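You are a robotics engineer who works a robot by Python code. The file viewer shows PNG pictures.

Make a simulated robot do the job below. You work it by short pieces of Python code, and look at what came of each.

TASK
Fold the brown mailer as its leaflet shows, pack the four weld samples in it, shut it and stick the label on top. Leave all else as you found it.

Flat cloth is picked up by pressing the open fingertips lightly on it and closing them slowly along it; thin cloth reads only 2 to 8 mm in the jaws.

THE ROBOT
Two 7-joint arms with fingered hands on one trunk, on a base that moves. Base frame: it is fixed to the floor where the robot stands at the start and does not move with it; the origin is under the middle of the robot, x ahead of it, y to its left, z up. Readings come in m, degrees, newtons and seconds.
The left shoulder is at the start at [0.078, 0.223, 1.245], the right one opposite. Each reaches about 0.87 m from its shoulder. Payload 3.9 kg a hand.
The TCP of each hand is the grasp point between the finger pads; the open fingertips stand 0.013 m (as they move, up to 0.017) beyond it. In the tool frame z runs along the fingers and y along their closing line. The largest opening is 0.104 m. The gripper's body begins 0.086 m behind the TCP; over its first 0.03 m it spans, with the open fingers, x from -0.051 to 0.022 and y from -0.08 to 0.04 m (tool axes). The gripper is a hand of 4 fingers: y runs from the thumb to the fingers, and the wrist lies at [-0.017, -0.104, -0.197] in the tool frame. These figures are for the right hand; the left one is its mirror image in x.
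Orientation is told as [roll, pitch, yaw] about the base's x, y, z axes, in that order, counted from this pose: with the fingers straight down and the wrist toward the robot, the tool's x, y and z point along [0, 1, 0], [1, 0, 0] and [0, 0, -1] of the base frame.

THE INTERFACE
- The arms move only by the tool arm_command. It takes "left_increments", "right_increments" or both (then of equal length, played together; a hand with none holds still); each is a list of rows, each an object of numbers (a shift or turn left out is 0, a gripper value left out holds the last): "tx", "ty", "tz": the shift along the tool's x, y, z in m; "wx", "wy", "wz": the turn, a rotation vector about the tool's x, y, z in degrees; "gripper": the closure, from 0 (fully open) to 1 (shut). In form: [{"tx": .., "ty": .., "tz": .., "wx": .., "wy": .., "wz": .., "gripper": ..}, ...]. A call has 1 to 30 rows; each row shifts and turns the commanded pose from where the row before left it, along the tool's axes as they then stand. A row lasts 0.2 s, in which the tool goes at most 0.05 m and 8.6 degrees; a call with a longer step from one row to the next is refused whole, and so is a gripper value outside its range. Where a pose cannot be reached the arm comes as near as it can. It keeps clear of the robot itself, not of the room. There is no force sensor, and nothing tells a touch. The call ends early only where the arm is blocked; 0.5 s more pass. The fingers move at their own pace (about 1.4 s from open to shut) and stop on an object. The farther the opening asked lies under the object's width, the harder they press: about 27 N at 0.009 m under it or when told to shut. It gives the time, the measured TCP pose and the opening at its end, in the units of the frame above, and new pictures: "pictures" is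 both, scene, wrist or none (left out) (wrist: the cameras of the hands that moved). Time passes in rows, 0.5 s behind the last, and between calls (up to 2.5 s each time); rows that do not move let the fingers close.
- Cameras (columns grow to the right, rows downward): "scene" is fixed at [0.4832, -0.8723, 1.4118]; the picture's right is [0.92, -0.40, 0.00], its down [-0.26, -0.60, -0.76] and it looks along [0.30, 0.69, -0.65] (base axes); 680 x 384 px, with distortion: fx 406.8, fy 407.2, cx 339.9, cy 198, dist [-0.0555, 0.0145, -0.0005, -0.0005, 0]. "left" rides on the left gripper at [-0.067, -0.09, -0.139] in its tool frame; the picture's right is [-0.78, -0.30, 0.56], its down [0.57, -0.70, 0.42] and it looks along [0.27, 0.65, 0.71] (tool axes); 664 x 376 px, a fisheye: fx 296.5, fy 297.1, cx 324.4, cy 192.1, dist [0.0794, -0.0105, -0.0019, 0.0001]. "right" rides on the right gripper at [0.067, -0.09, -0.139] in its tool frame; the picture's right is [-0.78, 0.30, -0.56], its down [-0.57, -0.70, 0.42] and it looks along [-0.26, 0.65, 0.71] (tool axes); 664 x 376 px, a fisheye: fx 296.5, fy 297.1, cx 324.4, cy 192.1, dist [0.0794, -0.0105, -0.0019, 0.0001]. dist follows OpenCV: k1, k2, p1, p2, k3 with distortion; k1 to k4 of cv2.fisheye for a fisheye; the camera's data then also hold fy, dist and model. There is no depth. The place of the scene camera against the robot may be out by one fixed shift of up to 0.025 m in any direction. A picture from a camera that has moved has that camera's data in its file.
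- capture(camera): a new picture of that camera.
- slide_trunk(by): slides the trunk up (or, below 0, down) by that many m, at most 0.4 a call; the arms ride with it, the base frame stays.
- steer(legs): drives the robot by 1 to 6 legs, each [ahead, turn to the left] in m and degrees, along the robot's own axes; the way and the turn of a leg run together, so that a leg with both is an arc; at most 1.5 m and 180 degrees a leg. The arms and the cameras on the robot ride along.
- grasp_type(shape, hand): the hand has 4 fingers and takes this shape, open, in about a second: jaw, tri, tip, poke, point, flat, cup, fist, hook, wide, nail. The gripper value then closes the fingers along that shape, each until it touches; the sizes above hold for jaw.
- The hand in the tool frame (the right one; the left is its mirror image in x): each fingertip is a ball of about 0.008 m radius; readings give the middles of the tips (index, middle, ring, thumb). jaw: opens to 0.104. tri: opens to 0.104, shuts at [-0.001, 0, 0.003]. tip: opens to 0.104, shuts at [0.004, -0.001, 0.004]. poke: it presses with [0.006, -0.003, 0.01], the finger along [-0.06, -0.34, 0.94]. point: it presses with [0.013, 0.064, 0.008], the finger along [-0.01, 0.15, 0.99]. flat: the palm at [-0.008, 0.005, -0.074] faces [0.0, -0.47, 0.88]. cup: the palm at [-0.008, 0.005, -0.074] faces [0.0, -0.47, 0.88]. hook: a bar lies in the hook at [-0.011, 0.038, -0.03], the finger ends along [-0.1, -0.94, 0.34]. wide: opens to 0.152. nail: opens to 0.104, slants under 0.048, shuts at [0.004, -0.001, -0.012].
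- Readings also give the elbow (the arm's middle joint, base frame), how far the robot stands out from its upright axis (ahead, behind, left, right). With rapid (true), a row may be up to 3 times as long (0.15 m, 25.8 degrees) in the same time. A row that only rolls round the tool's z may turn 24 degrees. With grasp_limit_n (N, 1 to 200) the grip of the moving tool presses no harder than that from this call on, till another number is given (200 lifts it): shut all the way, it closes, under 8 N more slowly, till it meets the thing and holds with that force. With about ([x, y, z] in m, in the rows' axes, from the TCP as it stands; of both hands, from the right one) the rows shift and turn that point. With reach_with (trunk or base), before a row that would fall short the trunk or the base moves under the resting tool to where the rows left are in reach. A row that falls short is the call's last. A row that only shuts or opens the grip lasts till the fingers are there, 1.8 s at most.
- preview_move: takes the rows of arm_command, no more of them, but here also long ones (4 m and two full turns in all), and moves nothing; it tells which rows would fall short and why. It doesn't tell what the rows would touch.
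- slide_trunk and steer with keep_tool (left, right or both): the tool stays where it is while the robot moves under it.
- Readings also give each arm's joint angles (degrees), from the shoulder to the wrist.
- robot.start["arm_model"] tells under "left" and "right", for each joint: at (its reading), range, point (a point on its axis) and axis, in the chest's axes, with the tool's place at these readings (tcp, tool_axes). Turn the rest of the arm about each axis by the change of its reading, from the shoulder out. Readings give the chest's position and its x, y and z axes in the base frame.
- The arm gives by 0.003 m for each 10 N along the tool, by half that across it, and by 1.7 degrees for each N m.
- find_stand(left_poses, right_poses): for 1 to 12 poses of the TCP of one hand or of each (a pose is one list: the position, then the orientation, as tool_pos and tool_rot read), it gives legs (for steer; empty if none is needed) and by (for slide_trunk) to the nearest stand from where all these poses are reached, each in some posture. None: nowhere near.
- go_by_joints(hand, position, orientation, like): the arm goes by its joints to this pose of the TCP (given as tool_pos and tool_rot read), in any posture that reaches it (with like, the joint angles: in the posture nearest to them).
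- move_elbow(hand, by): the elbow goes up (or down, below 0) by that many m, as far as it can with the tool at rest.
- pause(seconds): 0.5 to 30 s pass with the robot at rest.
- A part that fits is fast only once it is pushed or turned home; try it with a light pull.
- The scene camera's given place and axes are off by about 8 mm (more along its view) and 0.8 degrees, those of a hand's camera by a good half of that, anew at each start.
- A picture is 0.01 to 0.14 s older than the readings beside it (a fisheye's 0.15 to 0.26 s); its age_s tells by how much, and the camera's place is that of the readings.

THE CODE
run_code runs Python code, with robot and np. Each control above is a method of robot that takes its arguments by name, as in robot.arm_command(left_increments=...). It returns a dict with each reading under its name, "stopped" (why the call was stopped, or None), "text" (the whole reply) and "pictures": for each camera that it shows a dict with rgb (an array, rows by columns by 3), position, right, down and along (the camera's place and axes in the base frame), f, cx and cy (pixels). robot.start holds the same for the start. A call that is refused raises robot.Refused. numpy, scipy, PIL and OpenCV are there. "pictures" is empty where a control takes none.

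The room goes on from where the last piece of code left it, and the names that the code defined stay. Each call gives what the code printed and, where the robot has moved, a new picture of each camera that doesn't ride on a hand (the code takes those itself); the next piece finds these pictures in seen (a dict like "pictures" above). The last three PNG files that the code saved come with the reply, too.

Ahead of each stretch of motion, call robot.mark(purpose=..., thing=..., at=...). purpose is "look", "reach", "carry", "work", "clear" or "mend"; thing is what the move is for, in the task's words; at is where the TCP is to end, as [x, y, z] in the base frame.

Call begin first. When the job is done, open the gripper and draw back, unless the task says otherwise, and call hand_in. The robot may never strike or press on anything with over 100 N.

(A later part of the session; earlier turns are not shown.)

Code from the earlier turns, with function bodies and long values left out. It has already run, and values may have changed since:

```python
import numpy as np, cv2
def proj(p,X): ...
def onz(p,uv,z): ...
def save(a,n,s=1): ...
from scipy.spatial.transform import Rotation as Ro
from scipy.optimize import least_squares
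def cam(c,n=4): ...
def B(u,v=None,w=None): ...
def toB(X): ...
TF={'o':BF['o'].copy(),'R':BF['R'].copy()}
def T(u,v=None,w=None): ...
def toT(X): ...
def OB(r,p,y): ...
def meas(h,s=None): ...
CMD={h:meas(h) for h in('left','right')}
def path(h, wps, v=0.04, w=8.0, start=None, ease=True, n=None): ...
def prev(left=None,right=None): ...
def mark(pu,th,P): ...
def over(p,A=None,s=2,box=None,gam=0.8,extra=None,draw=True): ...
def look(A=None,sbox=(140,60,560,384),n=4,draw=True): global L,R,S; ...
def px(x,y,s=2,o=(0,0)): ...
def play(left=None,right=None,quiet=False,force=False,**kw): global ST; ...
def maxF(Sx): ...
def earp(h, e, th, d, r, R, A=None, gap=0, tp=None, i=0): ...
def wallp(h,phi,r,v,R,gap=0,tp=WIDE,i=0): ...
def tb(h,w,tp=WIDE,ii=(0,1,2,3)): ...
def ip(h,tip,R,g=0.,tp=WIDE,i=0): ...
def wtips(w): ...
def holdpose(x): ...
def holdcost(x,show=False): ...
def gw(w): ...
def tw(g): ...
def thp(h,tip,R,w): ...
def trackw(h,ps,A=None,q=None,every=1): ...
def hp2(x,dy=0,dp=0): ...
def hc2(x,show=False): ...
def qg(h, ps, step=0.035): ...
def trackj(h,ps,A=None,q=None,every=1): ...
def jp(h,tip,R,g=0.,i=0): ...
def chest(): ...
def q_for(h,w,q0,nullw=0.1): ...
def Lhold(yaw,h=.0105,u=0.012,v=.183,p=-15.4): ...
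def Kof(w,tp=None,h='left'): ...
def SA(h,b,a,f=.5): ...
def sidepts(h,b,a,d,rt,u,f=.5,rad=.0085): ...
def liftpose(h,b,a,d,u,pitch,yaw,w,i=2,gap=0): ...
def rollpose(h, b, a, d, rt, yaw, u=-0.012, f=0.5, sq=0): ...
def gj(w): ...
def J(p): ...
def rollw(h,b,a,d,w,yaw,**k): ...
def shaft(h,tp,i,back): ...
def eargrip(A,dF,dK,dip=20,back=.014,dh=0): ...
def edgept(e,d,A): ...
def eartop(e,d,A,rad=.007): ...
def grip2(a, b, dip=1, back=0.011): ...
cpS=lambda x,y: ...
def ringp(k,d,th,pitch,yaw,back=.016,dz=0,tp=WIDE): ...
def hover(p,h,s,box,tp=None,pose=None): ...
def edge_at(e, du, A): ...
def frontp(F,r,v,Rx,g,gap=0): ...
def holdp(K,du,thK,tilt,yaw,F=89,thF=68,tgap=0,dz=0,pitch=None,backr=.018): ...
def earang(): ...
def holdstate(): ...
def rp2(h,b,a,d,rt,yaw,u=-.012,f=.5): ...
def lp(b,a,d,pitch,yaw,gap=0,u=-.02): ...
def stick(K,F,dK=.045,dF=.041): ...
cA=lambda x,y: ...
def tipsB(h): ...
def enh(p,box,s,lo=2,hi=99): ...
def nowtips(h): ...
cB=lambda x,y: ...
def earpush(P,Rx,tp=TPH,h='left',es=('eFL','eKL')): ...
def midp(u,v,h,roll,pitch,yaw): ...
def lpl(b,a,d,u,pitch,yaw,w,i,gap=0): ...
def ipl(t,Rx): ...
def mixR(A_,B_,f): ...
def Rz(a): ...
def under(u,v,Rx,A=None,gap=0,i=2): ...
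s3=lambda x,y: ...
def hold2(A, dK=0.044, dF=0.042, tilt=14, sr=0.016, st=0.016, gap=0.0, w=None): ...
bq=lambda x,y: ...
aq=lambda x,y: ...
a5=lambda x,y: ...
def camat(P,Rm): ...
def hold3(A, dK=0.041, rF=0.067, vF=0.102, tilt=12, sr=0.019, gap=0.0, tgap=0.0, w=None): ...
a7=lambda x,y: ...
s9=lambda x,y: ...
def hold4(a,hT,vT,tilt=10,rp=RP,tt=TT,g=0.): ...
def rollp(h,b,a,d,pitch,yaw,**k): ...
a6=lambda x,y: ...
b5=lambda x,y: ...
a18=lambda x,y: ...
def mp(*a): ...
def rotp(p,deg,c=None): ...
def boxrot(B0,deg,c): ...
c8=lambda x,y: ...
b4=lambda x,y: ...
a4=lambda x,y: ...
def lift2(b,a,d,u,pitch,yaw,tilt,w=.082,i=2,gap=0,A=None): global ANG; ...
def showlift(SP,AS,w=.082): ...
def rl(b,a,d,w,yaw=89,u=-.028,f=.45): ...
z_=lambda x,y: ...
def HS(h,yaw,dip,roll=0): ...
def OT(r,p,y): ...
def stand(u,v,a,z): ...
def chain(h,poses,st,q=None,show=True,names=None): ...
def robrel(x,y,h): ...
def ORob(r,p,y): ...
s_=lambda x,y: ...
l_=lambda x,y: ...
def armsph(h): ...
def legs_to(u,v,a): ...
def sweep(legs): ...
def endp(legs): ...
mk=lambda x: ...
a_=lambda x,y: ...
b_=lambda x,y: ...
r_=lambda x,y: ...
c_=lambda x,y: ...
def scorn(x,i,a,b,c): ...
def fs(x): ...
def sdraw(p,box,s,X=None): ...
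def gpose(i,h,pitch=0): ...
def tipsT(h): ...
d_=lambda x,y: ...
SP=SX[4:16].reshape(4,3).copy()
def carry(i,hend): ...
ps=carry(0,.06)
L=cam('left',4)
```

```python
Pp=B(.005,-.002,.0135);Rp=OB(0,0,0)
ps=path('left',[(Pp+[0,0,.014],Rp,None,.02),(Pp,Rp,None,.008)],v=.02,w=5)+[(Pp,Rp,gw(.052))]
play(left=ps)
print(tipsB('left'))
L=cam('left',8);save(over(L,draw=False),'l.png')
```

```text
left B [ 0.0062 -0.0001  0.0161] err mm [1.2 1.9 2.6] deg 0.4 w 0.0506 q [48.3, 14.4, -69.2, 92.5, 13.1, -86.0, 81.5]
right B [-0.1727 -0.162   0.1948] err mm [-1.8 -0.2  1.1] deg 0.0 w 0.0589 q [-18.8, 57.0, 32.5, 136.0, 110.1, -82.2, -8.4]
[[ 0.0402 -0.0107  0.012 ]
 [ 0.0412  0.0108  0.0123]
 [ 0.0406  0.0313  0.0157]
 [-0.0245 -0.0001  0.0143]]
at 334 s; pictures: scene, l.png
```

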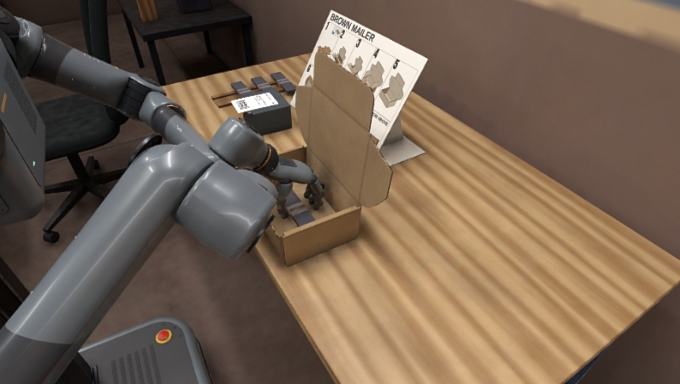

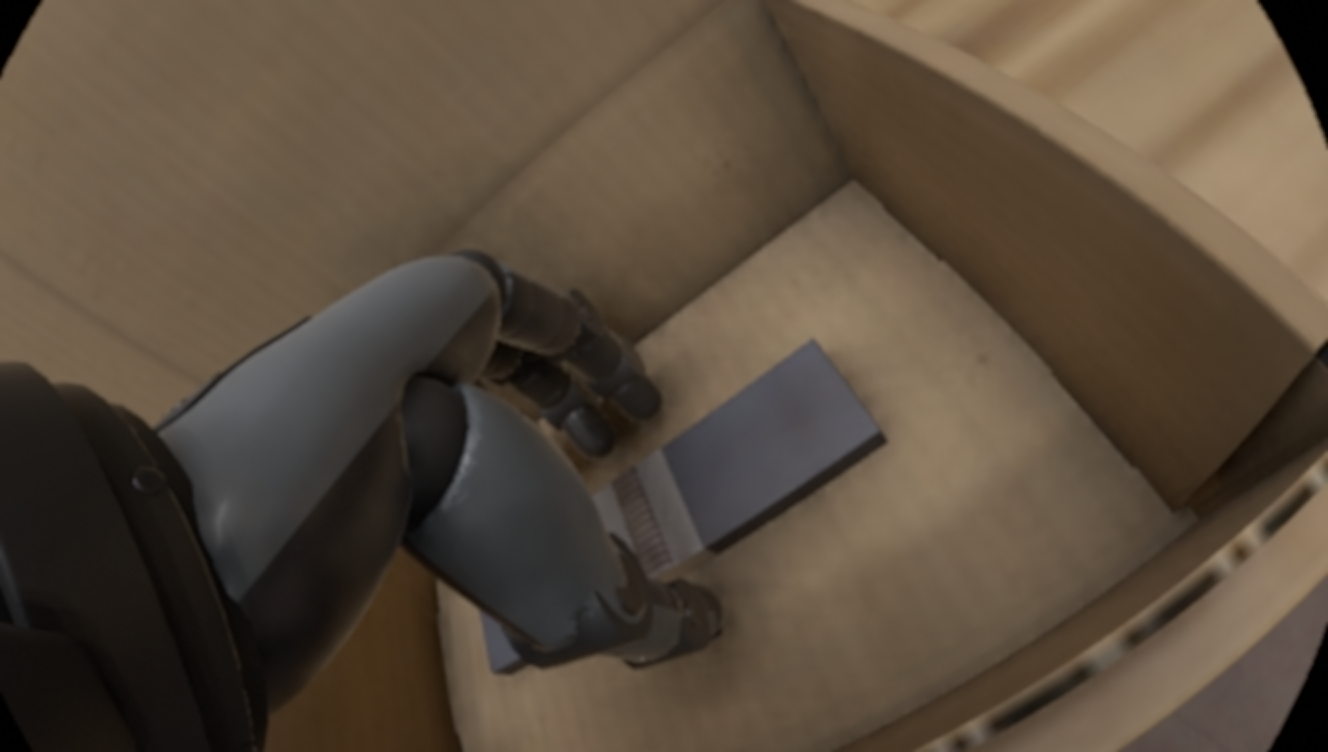

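```python
print([np.round(toB(onz(L,px(*p),.78+.0115))[0],4) for p in[(812,340),(880,430),(492,668)]])
def fetch(i):
    P0,R0=CMD['left'];b0=toB(P0);pt=-4 if i==3 else 0
    P,Rm=gpose(i,.0193,pt);P=P-TF['R']@[.0005,.001,0]
    wp=[(B(b0[0],b0[1],b0[2]+.035),R0,None,.03),(B(0,.025,.125),OB(0,-2,0),gw(.056),.045),(B(-.003,.13,.14),OB(0,-4,0),None,.048),(T(-.045,.60,.14),OT(0,-4,0),None,.048),(T(SP[i,0]-.022,SP[i,1]-.025,.105),OT(0,pt-1,SP[i,2]),None,.045),(P+[0,0,.028],Rm,None,.03),(P,Rm,None,.012)]
    return qg('left',path('left',wp,v=.04,w=6),step=.02)+[(P,Rm,1.0)]
ps=fetch(1);trackw('left',ps[:-1],every=3);print(len(ps))
mark('reach','second weld sample',ps[-1][0])
play(left=ps)
print(toT(meas('left')[0]));print(tipsT('left'))
L=cam('left',4);save(sdraw(L,(240,120,480,340),5),'l.png')
```

```text
[array([ 0.0218, -0.0689,  0.0115]), array([-0.015 , -0.0696,  0.0115]), array([-0.0145,  0.077 ,  0.0115])]
0 [[0.039, -0.012, 0.021], [0.039, 0.03, 0.025], [-0.029, -0.002, 0.023]] [ 50.  15. -69.  94.  14. -88.  82.] e0.000 m27 floor:11(#7)
3 [[0.036, 0.018, 0.124], [0.036, 0.06, 0.128], [-0.036, 0.028, 0.123]] [ 58.  24. -66. 109.  24. -97.  84.] e0.000 m17 
6 [[0.033, 0.146, 0.139], [0.032, 0.188, 0.143], [-0.04, 0.155, 0.136]] [ 54.  51. -64. 128.  29. -89.  84.] e0.000 m15 
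9 [[0.036, 0.276, 0.139], [0.034, 0.318, 0.143], [-0.037, 0.284, 0.136]] [ 42.  77. -55. 136.  35. -73.  79.] e0.000 m8 
12 [[0.046, 0.4, 0.139], [0.043, 0.443, 0.143], [-0.027, 0.407, 0.136]] [ 30.  98. -46. 132.  44. -50.  71.] e0.000 m11 
15 [[0.085, 0.524, 0.119], [0.083, 0.566, 0.123], [0.013, 0.53, 0.118]] [ 29.  99. -47. 113.  62. -38.  48.] e0.000 m30 
18 [[0.121, 0.578, 0.062], [0.119, 0.621, 0.066], [0.048, 0.584, 0.064]] [ 32.  86. -49.  95.  68. -37.  32.] e0.000 m49 
21 [[0.125, 0.582, 0.018], [0.123, 0.624, 0.022], [0.052, 0.588, 0.02]] [ 31.  81. -51.  90.  64. -35.  32.] e0.000 m54 table:10(#7)
22 [[0.125, 0.582, 0.015], [0.123, 0.624, 0.019], [0.052, 0.588, 0.017]] [ 30.  81. -51.  89.  64. -34.  32.] e0.000 m54 table:7(#7)
24
left B [0.0873 0.5906 0.0189] err mm [-1.   0.9 -0.4] deg 0.3 w 0.0363 q [15.2, 63.6, -19.3, 87.1, 54.2, -50.1, 18.4]
right B [-0.1723 -0.1618  0.1948] err mm [-1.4  0.1  1.1] deg 0.0 w 0.0589 q [-18.8, 57.0, 32.5, 136.0, 110.2, -82.2, -8.3]
[0.0413 0.7742 0.0189]
[[0.0681 0.7643 0.0147]
 [0.0687 0.7853 0.0165]
 [0.0684 0.8065 0.0188]
 [0.0185 0.7745 0.0178]]
at 341 s; pictures: scene, l.png
```

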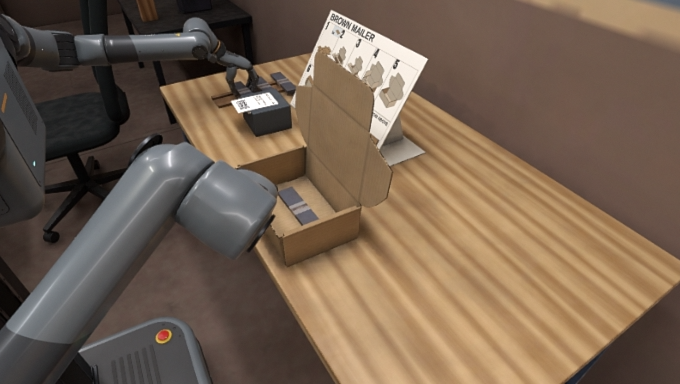

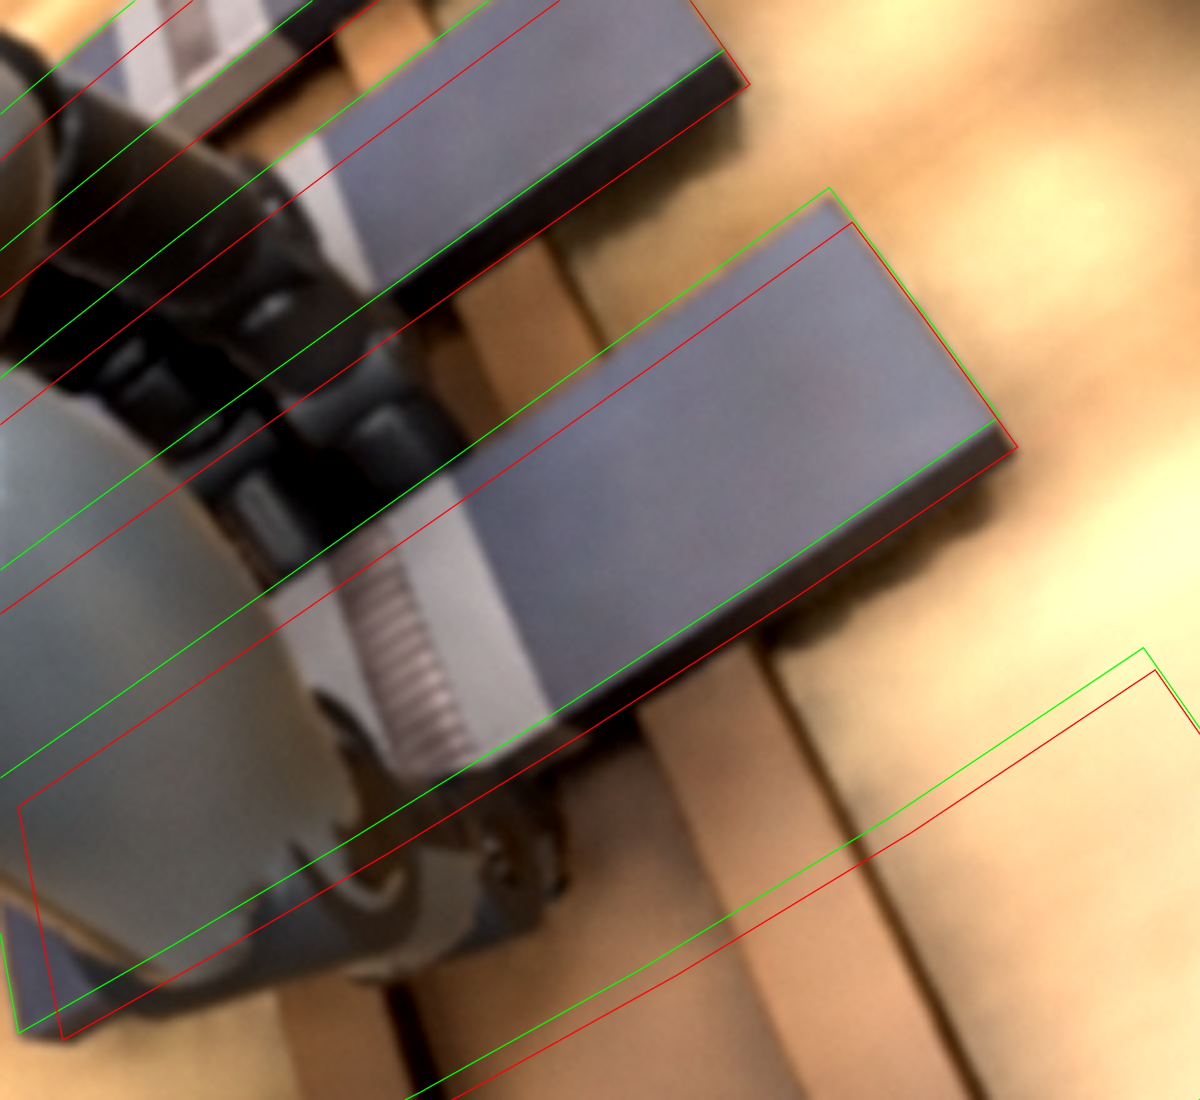

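```python
def carry(i,Pp,Rp,hh):
    P0,R0=CMD['left'];t0=toT(P0);b=toB(Pp)
    wp=[(T(t0[0],t0[1],.05),R0,None,.014),(T(min(t0[0]-.025,.05),t0[1]-.012,.118),OT(0,-3,0),None,.04),(T(-.055,.60,.148),OT(0,-4,-1),None,.045),(B(-.005,.10,.143),OB(0,-3,0),None,.045),(B(b[0],b[1]+.01,.118),OB(0,-1,0),None,.035),(B(b[0],b[1],hh),Rp,None,.028)]
    return path('left',wp,v=.04,w=6)
Pp=B(.0005,0,.0178);Rp=OB(0,0,0)
ps=carry(1,Pp,Rp,.04);print(len(ps))
mark('carry','second weld sample',Pp)
play(left=ps)
print(tipsB('left'))
L=cam('left',4);save(enh(L,(220,120,480,350),4),'l.png')
```

```text
24
left B [-0.0001  0.0009  0.0418] err mm [-0.6  0.9  1.8] deg 0.1 w 0.0301 q [51.1, 16.1, -69.2, 96.5, 16.0, -89.6, 82.8]
right B [-0.1717 -0.1612  0.194 ] err mm [-0.8  0.7  0.3] deg 0.0 w 0.0589 q [-18.8, 57.0, 32.4, 136.0, 110.1, -82.1, -8.4]
[[ 0.0266 -0.009   0.0375]
 [ 0.0269  0.0117  0.0381]
 [ 0.0256  0.0329  0.042 ]
 [-0.0229  0.0013  0.0396]]
at 346 s; pictures: scene, l.png
```

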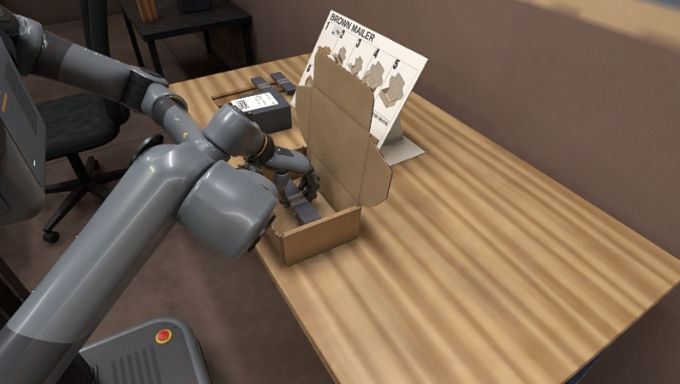

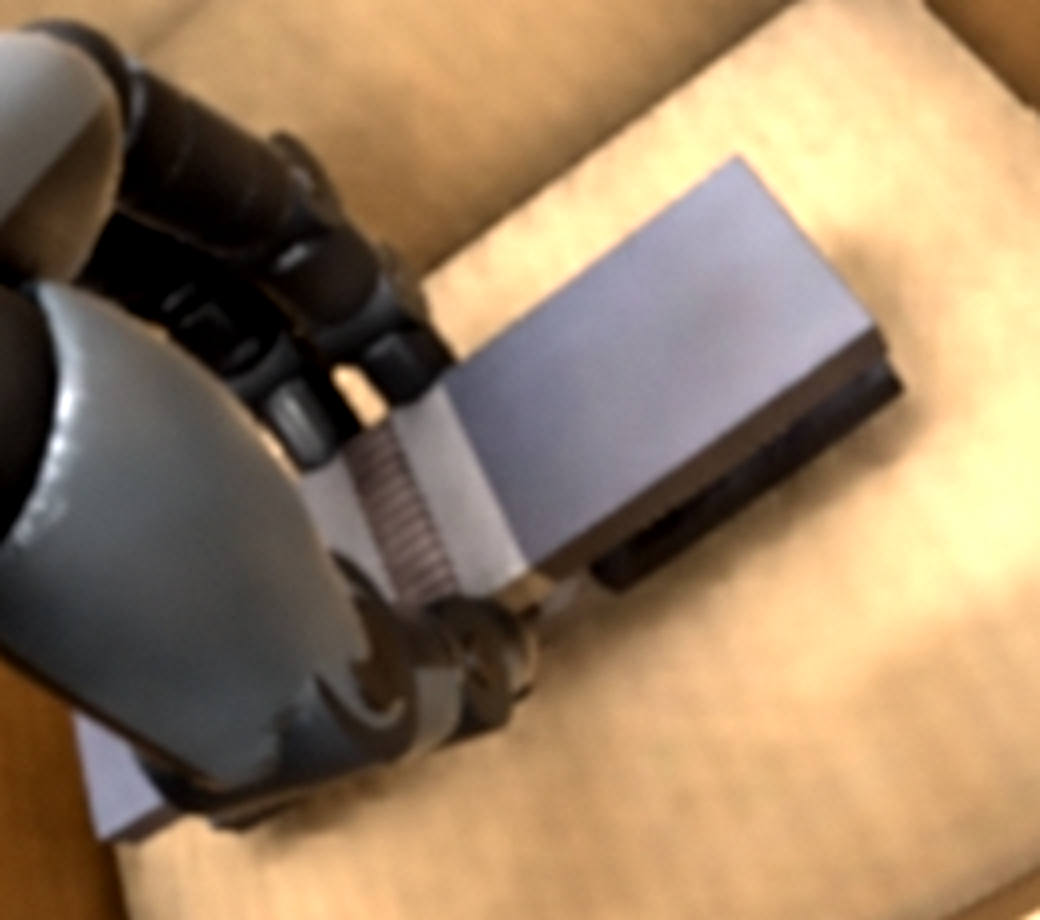

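```python
Pp=B(.001,0,.0172)
ps=path('left',[(Pp+[0,0,.008],Rp,None,.015),(Pp,Rp,None,.006)],v=.02,w=5)+[(Pp,Rp,gw(.054))]
play(left=ps)
print(tipsB('left'))
L=cam('left',8);save(enh(L,(220,120,480,350),4),'l.png')
```

```text
left B [0.0014 0.0015 0.0179] err mm [0.4 1.5 0.7] deg 0.2 w 0.0552 q [49.5, 15.7, -70.8, 94.2, 14.2, -86.8, 83.6]
right B [-0.172  -0.1613  0.1943] err mm [-1.1  0.5  0.6] deg 0.0 w 0.0589 q [-18.8, 57.0, 32.4, 136.0, 110.1, -82.1, -8.4]
[[ 0.0365 -0.0078  0.0142]
 [ 0.0364  0.012   0.0142]
 [ 0.0365  0.0344  0.0174]
 [-0.0344  0.0022  0.0151]]
at 348 s; pictures: scene, l.png
```

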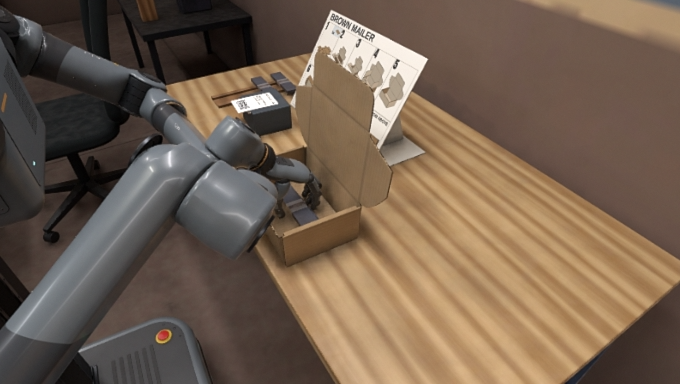

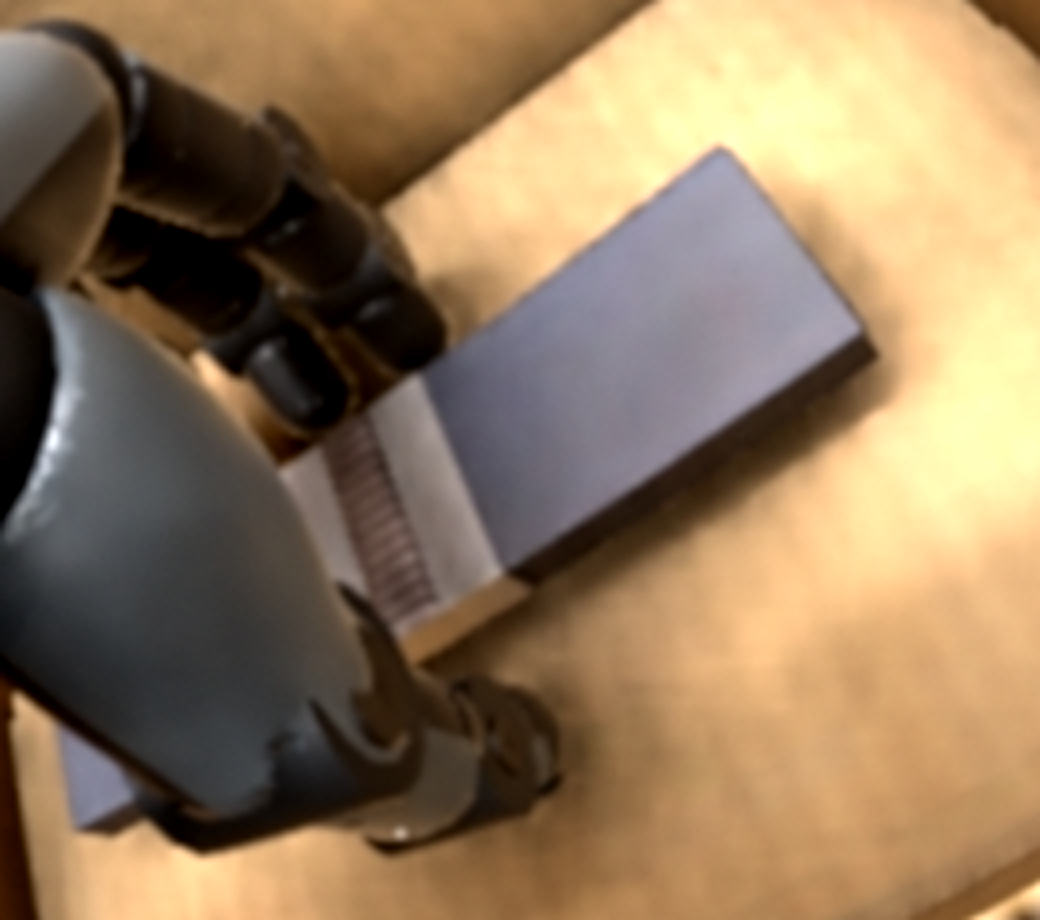

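```python
S=cam('scene',16);R=cam('right',8)
save(enh(S,(265,170,345,240),14),'s.png');save(enh(R,(290,130,420,250),8),'r.png')
f_=lambda x,y:px(x,y,4,(220,120))
for hh in(.02,.022):print([np.round(toB(onz(L,f_(*p),.78+hh))[0],4) for p in[(722,146),(860,328),(75,825)]])
```

```text
[array([ 0.023 , -0.0687,  0.02  ]), array([-0.0147, -0.0693,  0.02  ]), array([-0.0151,  0.0782,  0.02  ])]
[array([ 0.0214, -0.0686,  0.022 ]), array([-0.0157, -0.0693,  0.022 ]), array([-0.0161,  0.0762,  0.022 ])]
at 348 s; pictures: s.png, r.png
```

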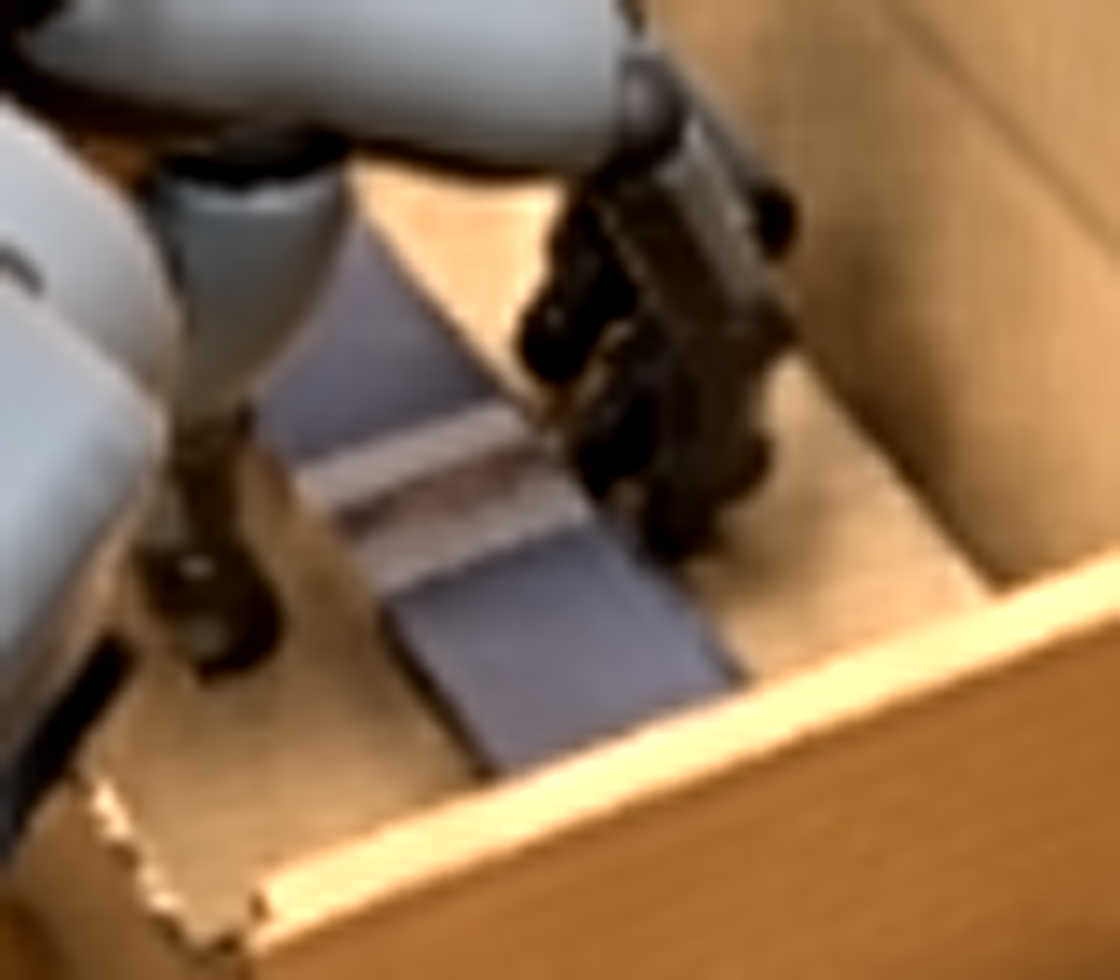

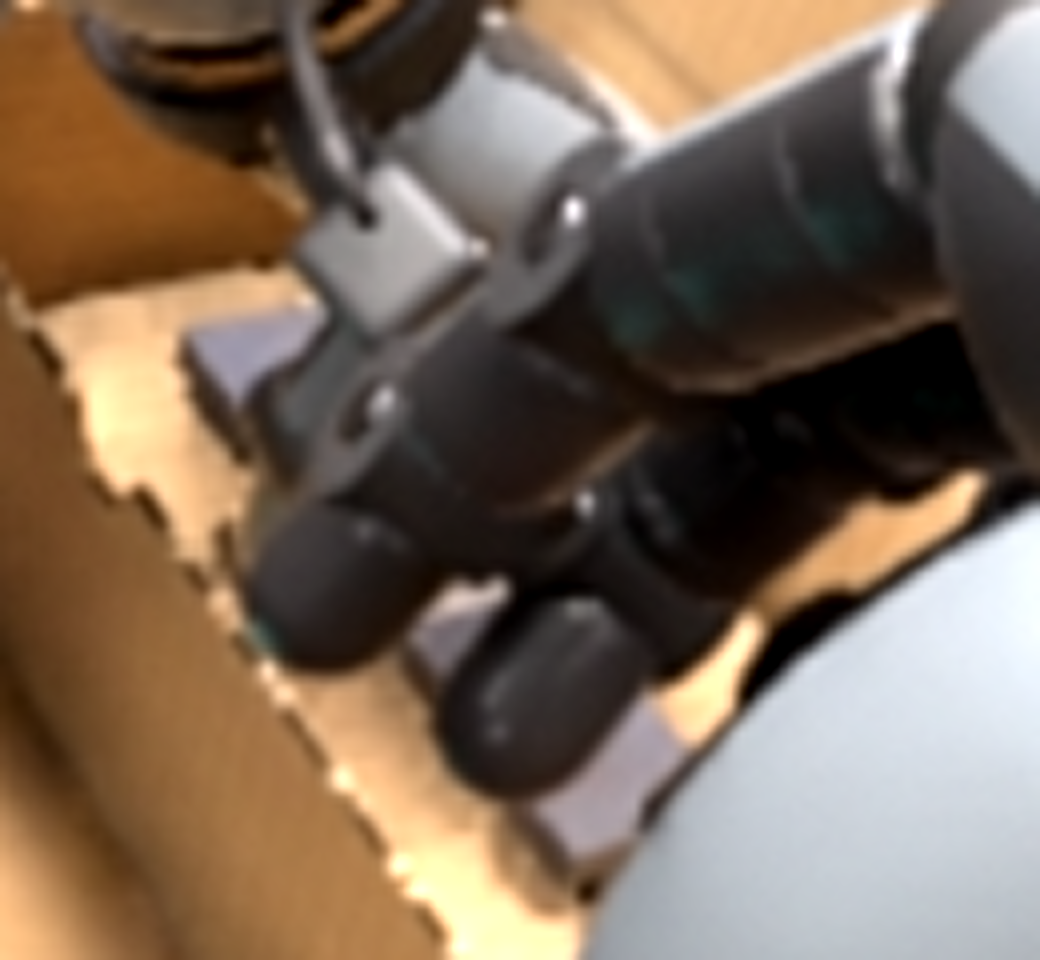

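```python
ps=fetch(2);trackw('left',ps[:-1],every=6);print(len(ps))
mark('reach','third weld sample',ps[-1][0])
play(left=ps)
print(toT(meas('left')[0]));print(tipsT('left'))
L=cam('left',4);save(sdraw(L,(240,120,480,340),5),'l.png')
S=cam('scene',16);save(enh(S,(265,170,345,240),14),'s.png')
```

```text
0 [[0.036, -0.01, 0.025], [0.036, 0.033, 0.029], [-0.034, -0.0, 0.027]] [ 51.  16. -71.  95.  16. -88.  84.] e0.000 m27 
6 [[0.033, 0.148, 0.139], [0.032, 0.191, 0.143], [-0.04, 0.158, 0.136]] [ 56.  53. -66. 129.  30. -88.  85.] e0.000 m15 
12 [[0.046, 0.401, 0.139], [0.043, 0.444, 0.143], [-0.027, 0.407, 0.136]] [ 33.  98. -49. 132.  44. -50.  72.] e0.000 m11 
18 [[0.181, 0.568, 0.089], [0.181, 0.611, 0.093], [0.109, 0.577, 0.09]] [ 44.  77. -52.  81.  73. -43.  21.] e0.000 m62 
23 [[0.194, 0.583, 0.015], [0.193, 0.625, 0.019], [0.121, 0.592, 0.017]] [ 43.  66. -52.  68.  73. -39.  14.] e0.000 m65 table:7(#7)
25
left B [0.1603 0.5922 0.0188] err mm [ 2.7  0.1 -0.5] deg 0.4 w 0.0303 q [35.1, 57.3, -30.9, 65.5, 60.9, -48.7, 7.4]
right B [-0.1721 -0.1609  0.1943] err mm [-1.2  0.9  0.6] deg 0.0 w 0.0589 q [-18.7, 57.1, 32.6, 136.0, 110.3, -82.2, -8.3]
[0.1144 0.7722 0.0188]
[[0.1374 0.7617 0.0145]
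 [0.1385 0.7821 0.0156]
 [0.1401 0.8032 0.019 ]
 [0.0895 0.7735 0.0159]]
at 355 s; pictures: scene, l.png, s.png
```

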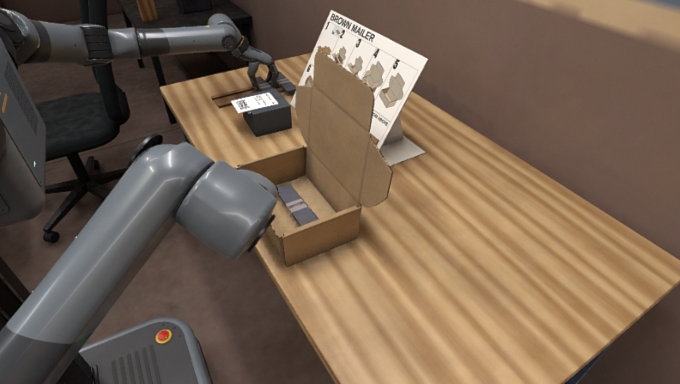

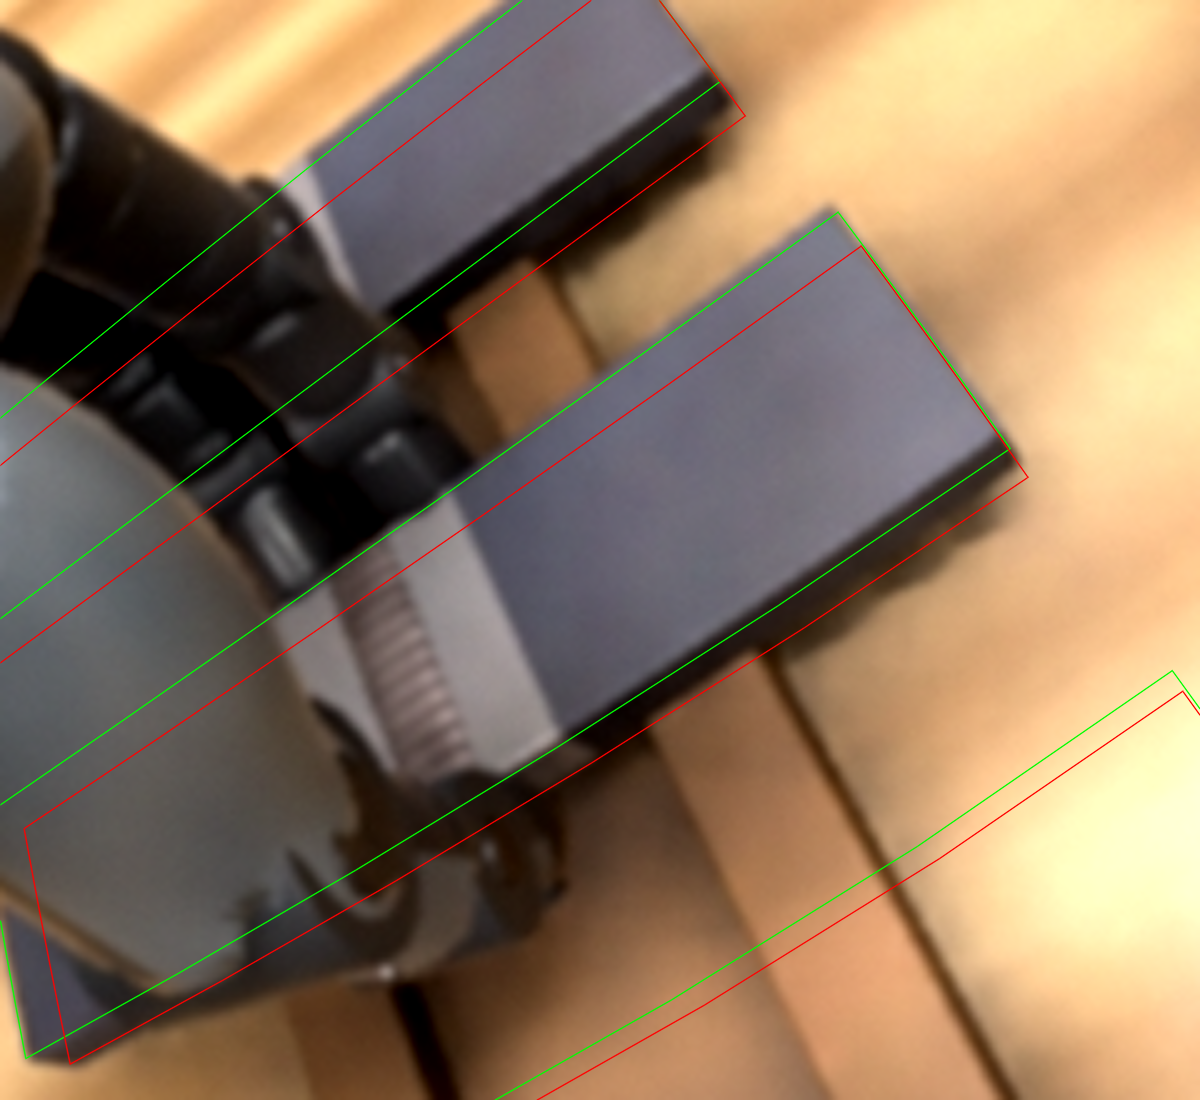

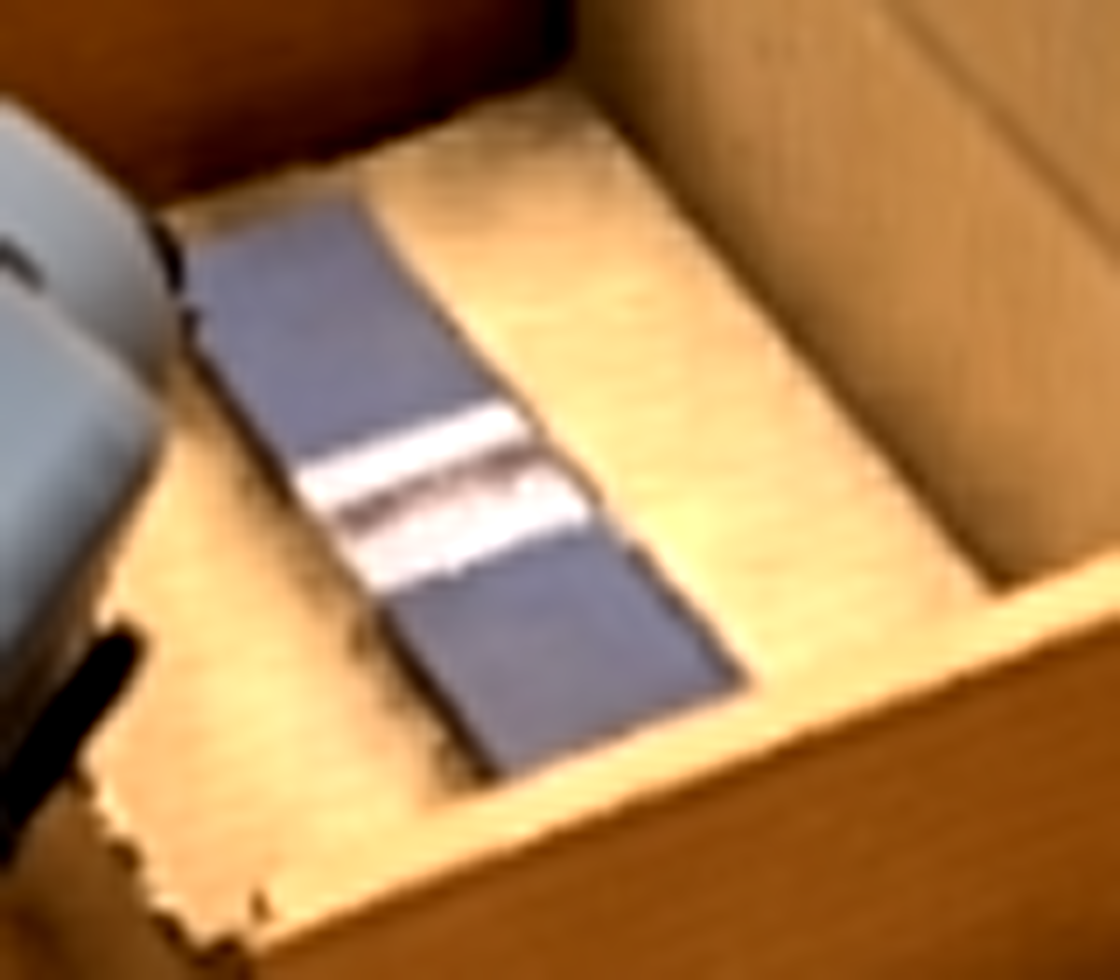

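```python
Pp=B(.0052,0,.0278)
ps=carry(2,Pp,Rp,.05)
ps+=path('left',[(Pp+[0,0,.008],Rp,None,.014),(Pp,Rp,None,.006)],v=.02,w=5,start=ps[-1]);print(len(ps))
trackw('left',[(p[0],p[1],gw(.036)) for p in ps[:10]],every=2)
mark('carry','third weld sample',Pp)
play(left=ps)
print(tipsB('left'))
L=cam('left',4);save(enh(L,(220,120,480,350),4),'l.png')
```

```text
28
0 [[0.184, 0.584, 0.019], [0.183, 0.624, 0.023], [0.131, 0.592, 0.021]] [ 35.  58. -31.  67.  61. -49.   8.] e0.000 m64 table:11(#7)
2 [[0.184, 0.584, 0.048], [0.183, 0.624, 0.052], [0.131, 0.592, 0.049]] [ 35.  60. -29.  70.  62. -52.   9.] e0.000 m63 
4 [[0.135, 0.573, 0.107], [0.134, 0.614, 0.111], [0.082, 0.58, 0.106]] [ 22.  73. -22.  92.  61. -54.  22.] e0.000 m52 
6 [[0.084, 0.535, 0.131], [0.082, 0.575, 0.135], [0.031, 0.541, 0.129]] [  8.  82. -14. 110.  59. -52.  35.] e0.000 m34 
8 [[0.039, 0.454, 0.143], [0.037, 0.494, 0.147], [-0.014, 0.46, 0.142]] [  1.  86. -10. 127.  50. -56.  51.] e0.000 m17 
9 [[0.027, 0.412, 0.146], [0.025, 0.452, 0.15], [-0.026, 0.419, 0.144]] [  5.  84. -14. 132.  46. -61.  57.] e0.000 m12 
left B [0.0067 0.0002 0.0411] err mm [ 1.5  0.2 13.3] deg 1.1 w 0.0276 q [52.8, 17.0, -71.0, 95.5, 17.0, -87.2, 84.5]
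right B [-0.1734 -0.1602  0.1954] err mm [-2.5  1.7  1.7] deg 0.1 w 0.0589 q [-18.9, 56.9, 32.3, 136.0, 110.0, -82.1, -8.5]
[[ 0.0254 -0.0088  0.0375]
 [ 0.0294  0.0111  0.0386]
 [ 0.0281  0.0312  0.0414]
 [-0.0166  0.0013  0.0382]]
at 361 s; pictures: scene, l.png
```

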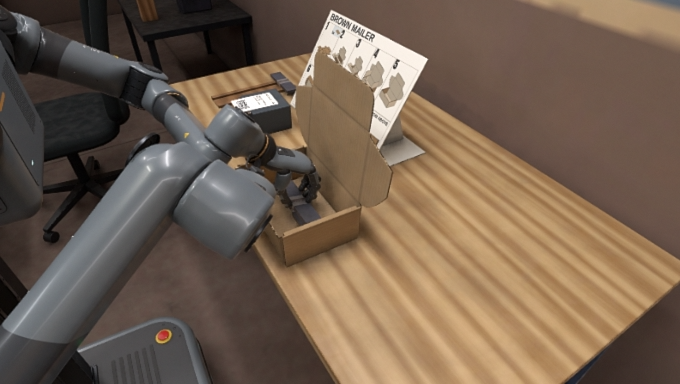

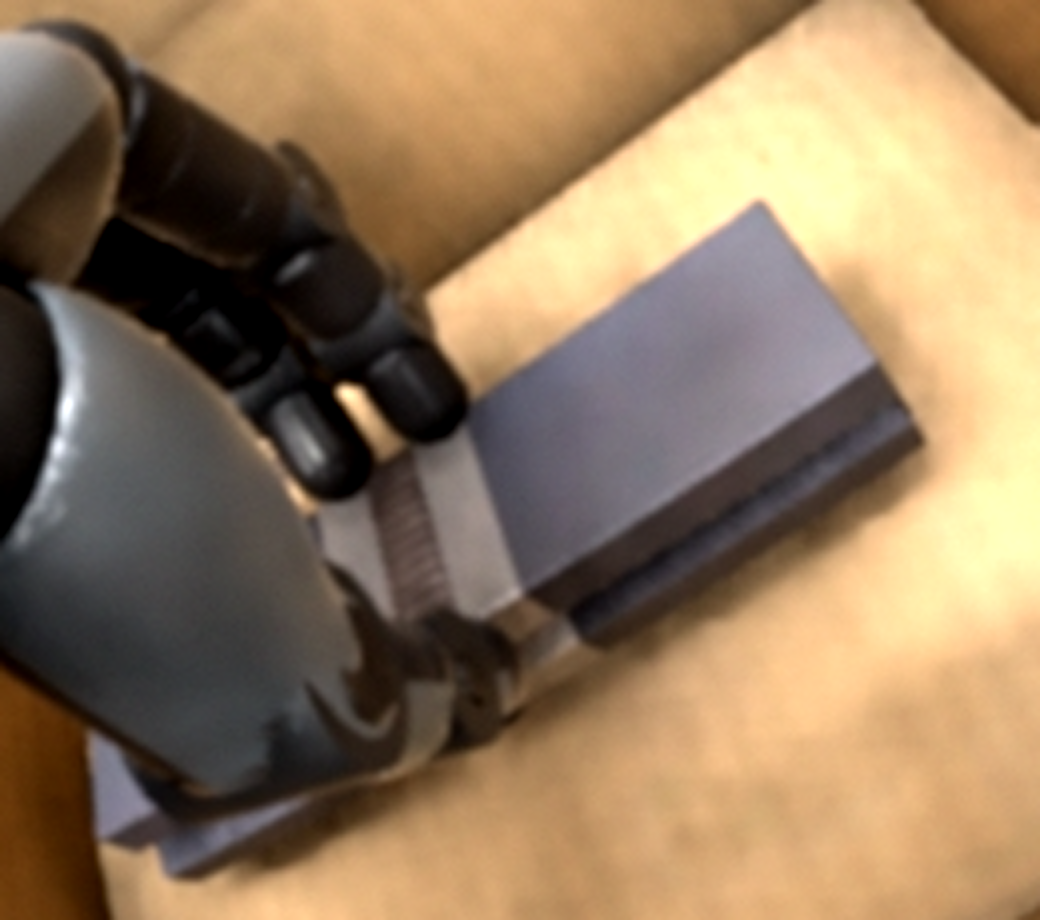

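```python
S=cam('scene',16);R=cam('right',8);L=cam('left',8)
save(enh(S,(265,160,345,235),14),'s.png');save(enh(R,(290,130,420,250),8),'r.png')
print(nowtips('left'))
# pose of the held plate from its corners in the left picture
pts=[(762,200,1,-1,0),(875,362,-1,-1,0),(897,398,-1,-1,1),(103,838,-1,1,0),(527,595,-1,-.212,0),(470,425,1,-.212,0)]
def fp(x):
    Rm=Ro.from_euler('xyz',x[3:],degrees=True).as_matrix()
    return np.concatenate([proj(L,B(x[:3]+Rm@[a*.019,b*.0735,.0045-c*.009]))[0]-f_(u,v) for u,v,a,b,c in pts])
s=least_squares(fp,[.005,.003,.03,0,10,0],x_scale=[.001]*3+[1]*3);print(s.x,np.round(s.fun,1))
```

```text
[[ 0.0246 -0.0083  0.024 ]
 [ 0.028   0.0125  0.024 ]
 [ 0.0274  0.0327  0.027 ]
 [-0.0174  0.0027  0.025 ]]
[ 0.0062  0.0033  0.0296 -1.4005 12.442  -0.7948] [ 0.3  1.5 -0.2  0.1  0.3 -0.2  0.4  1.1 -0.9 -0.   0.1 -2.4]
at 361 s; pictures: scene, s.png, r.png
```

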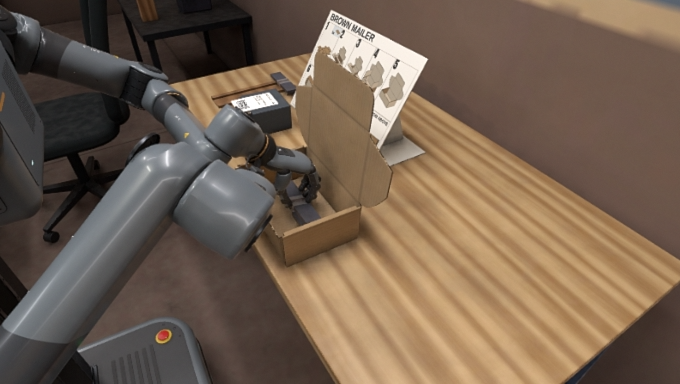

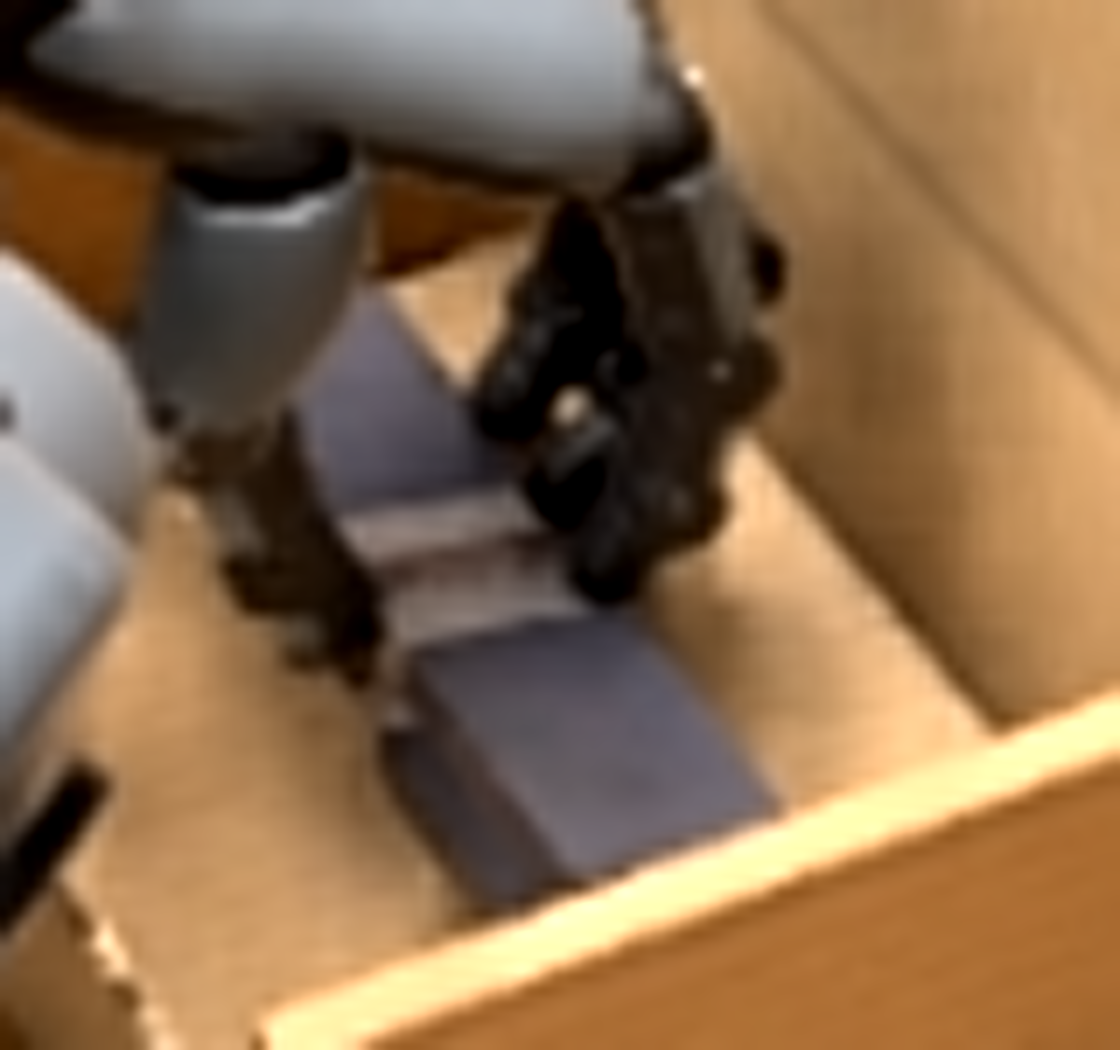

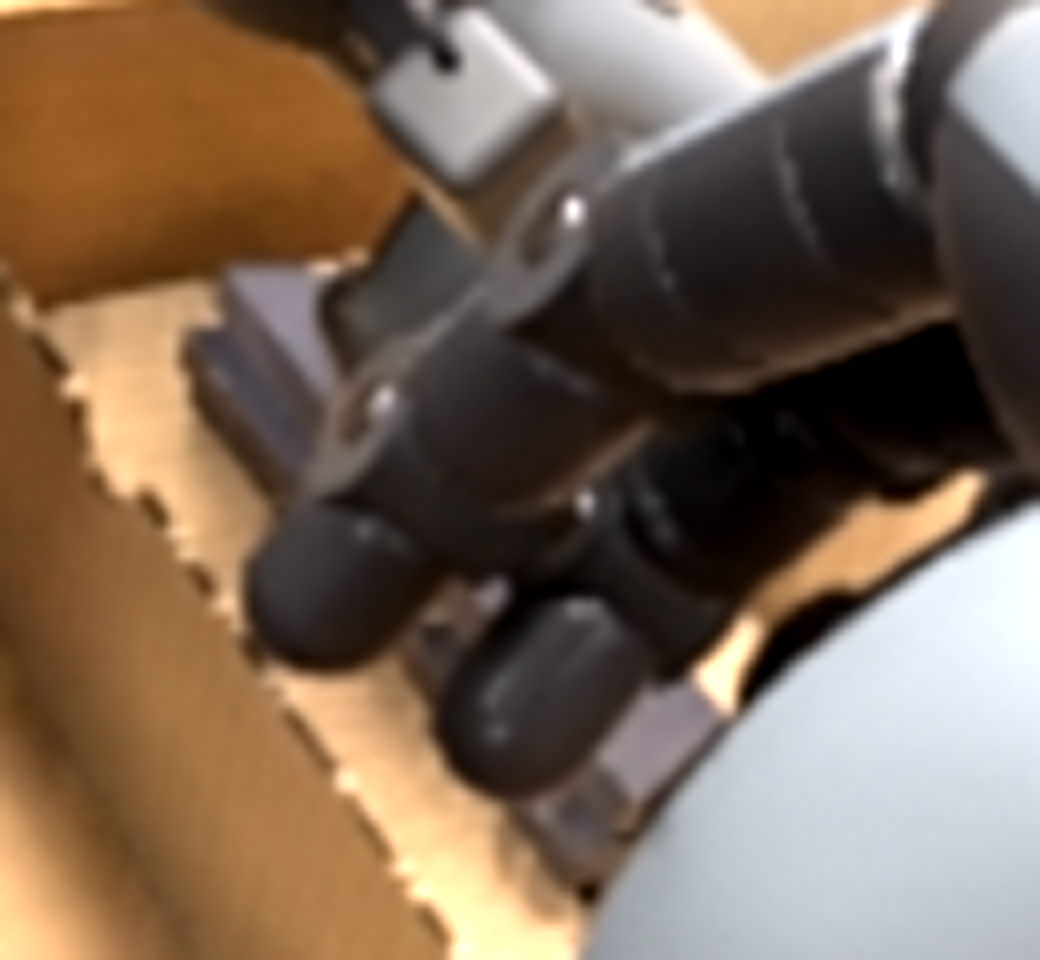

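```python
mark('mend','third weld sample',B(.004,0,.039))
play(left=[(B(.005,0,.034),Rp,1.0),(B(.0045,0,.038),Rp,1.0),(B(.004,0,.0385),Rp,gw(.034)),(B(.004,0,.0385),Rp,gw(.042)),(B(.004,0,.039),Rp,gw(.054))])
print(tipsB('left'))
S=cam('scene',16);L=cam('left',8)
save(enh(S,(265,160,345,235),14),'s.png');save(enh(L,(220,120,480,350),4),'l.png')
```

```text
left B [0.0043 0.0006 0.0398] err mm [0.3 0.6 0.8] deg 0.3 w 0.0533 q [52.6, 17.2, -70.6, 96.1, 17.9, -87.9, 84.1]
right B [-0.1717 -0.1616  0.1939] err mm [-0.8  0.3  0.2] deg 0.1 w 0.0589 q [-18.8, 57.0, 32.4, 136.0, 110.1, -82.1, -8.4]
[[ 0.0386 -0.0091  0.0352]
 [ 0.0386  0.0113  0.0359]
 [ 0.0388  0.033   0.0397]
 [-0.0322  0.0001  0.0374]]
at 363 s; pictures: scene, s.png, l.png
```

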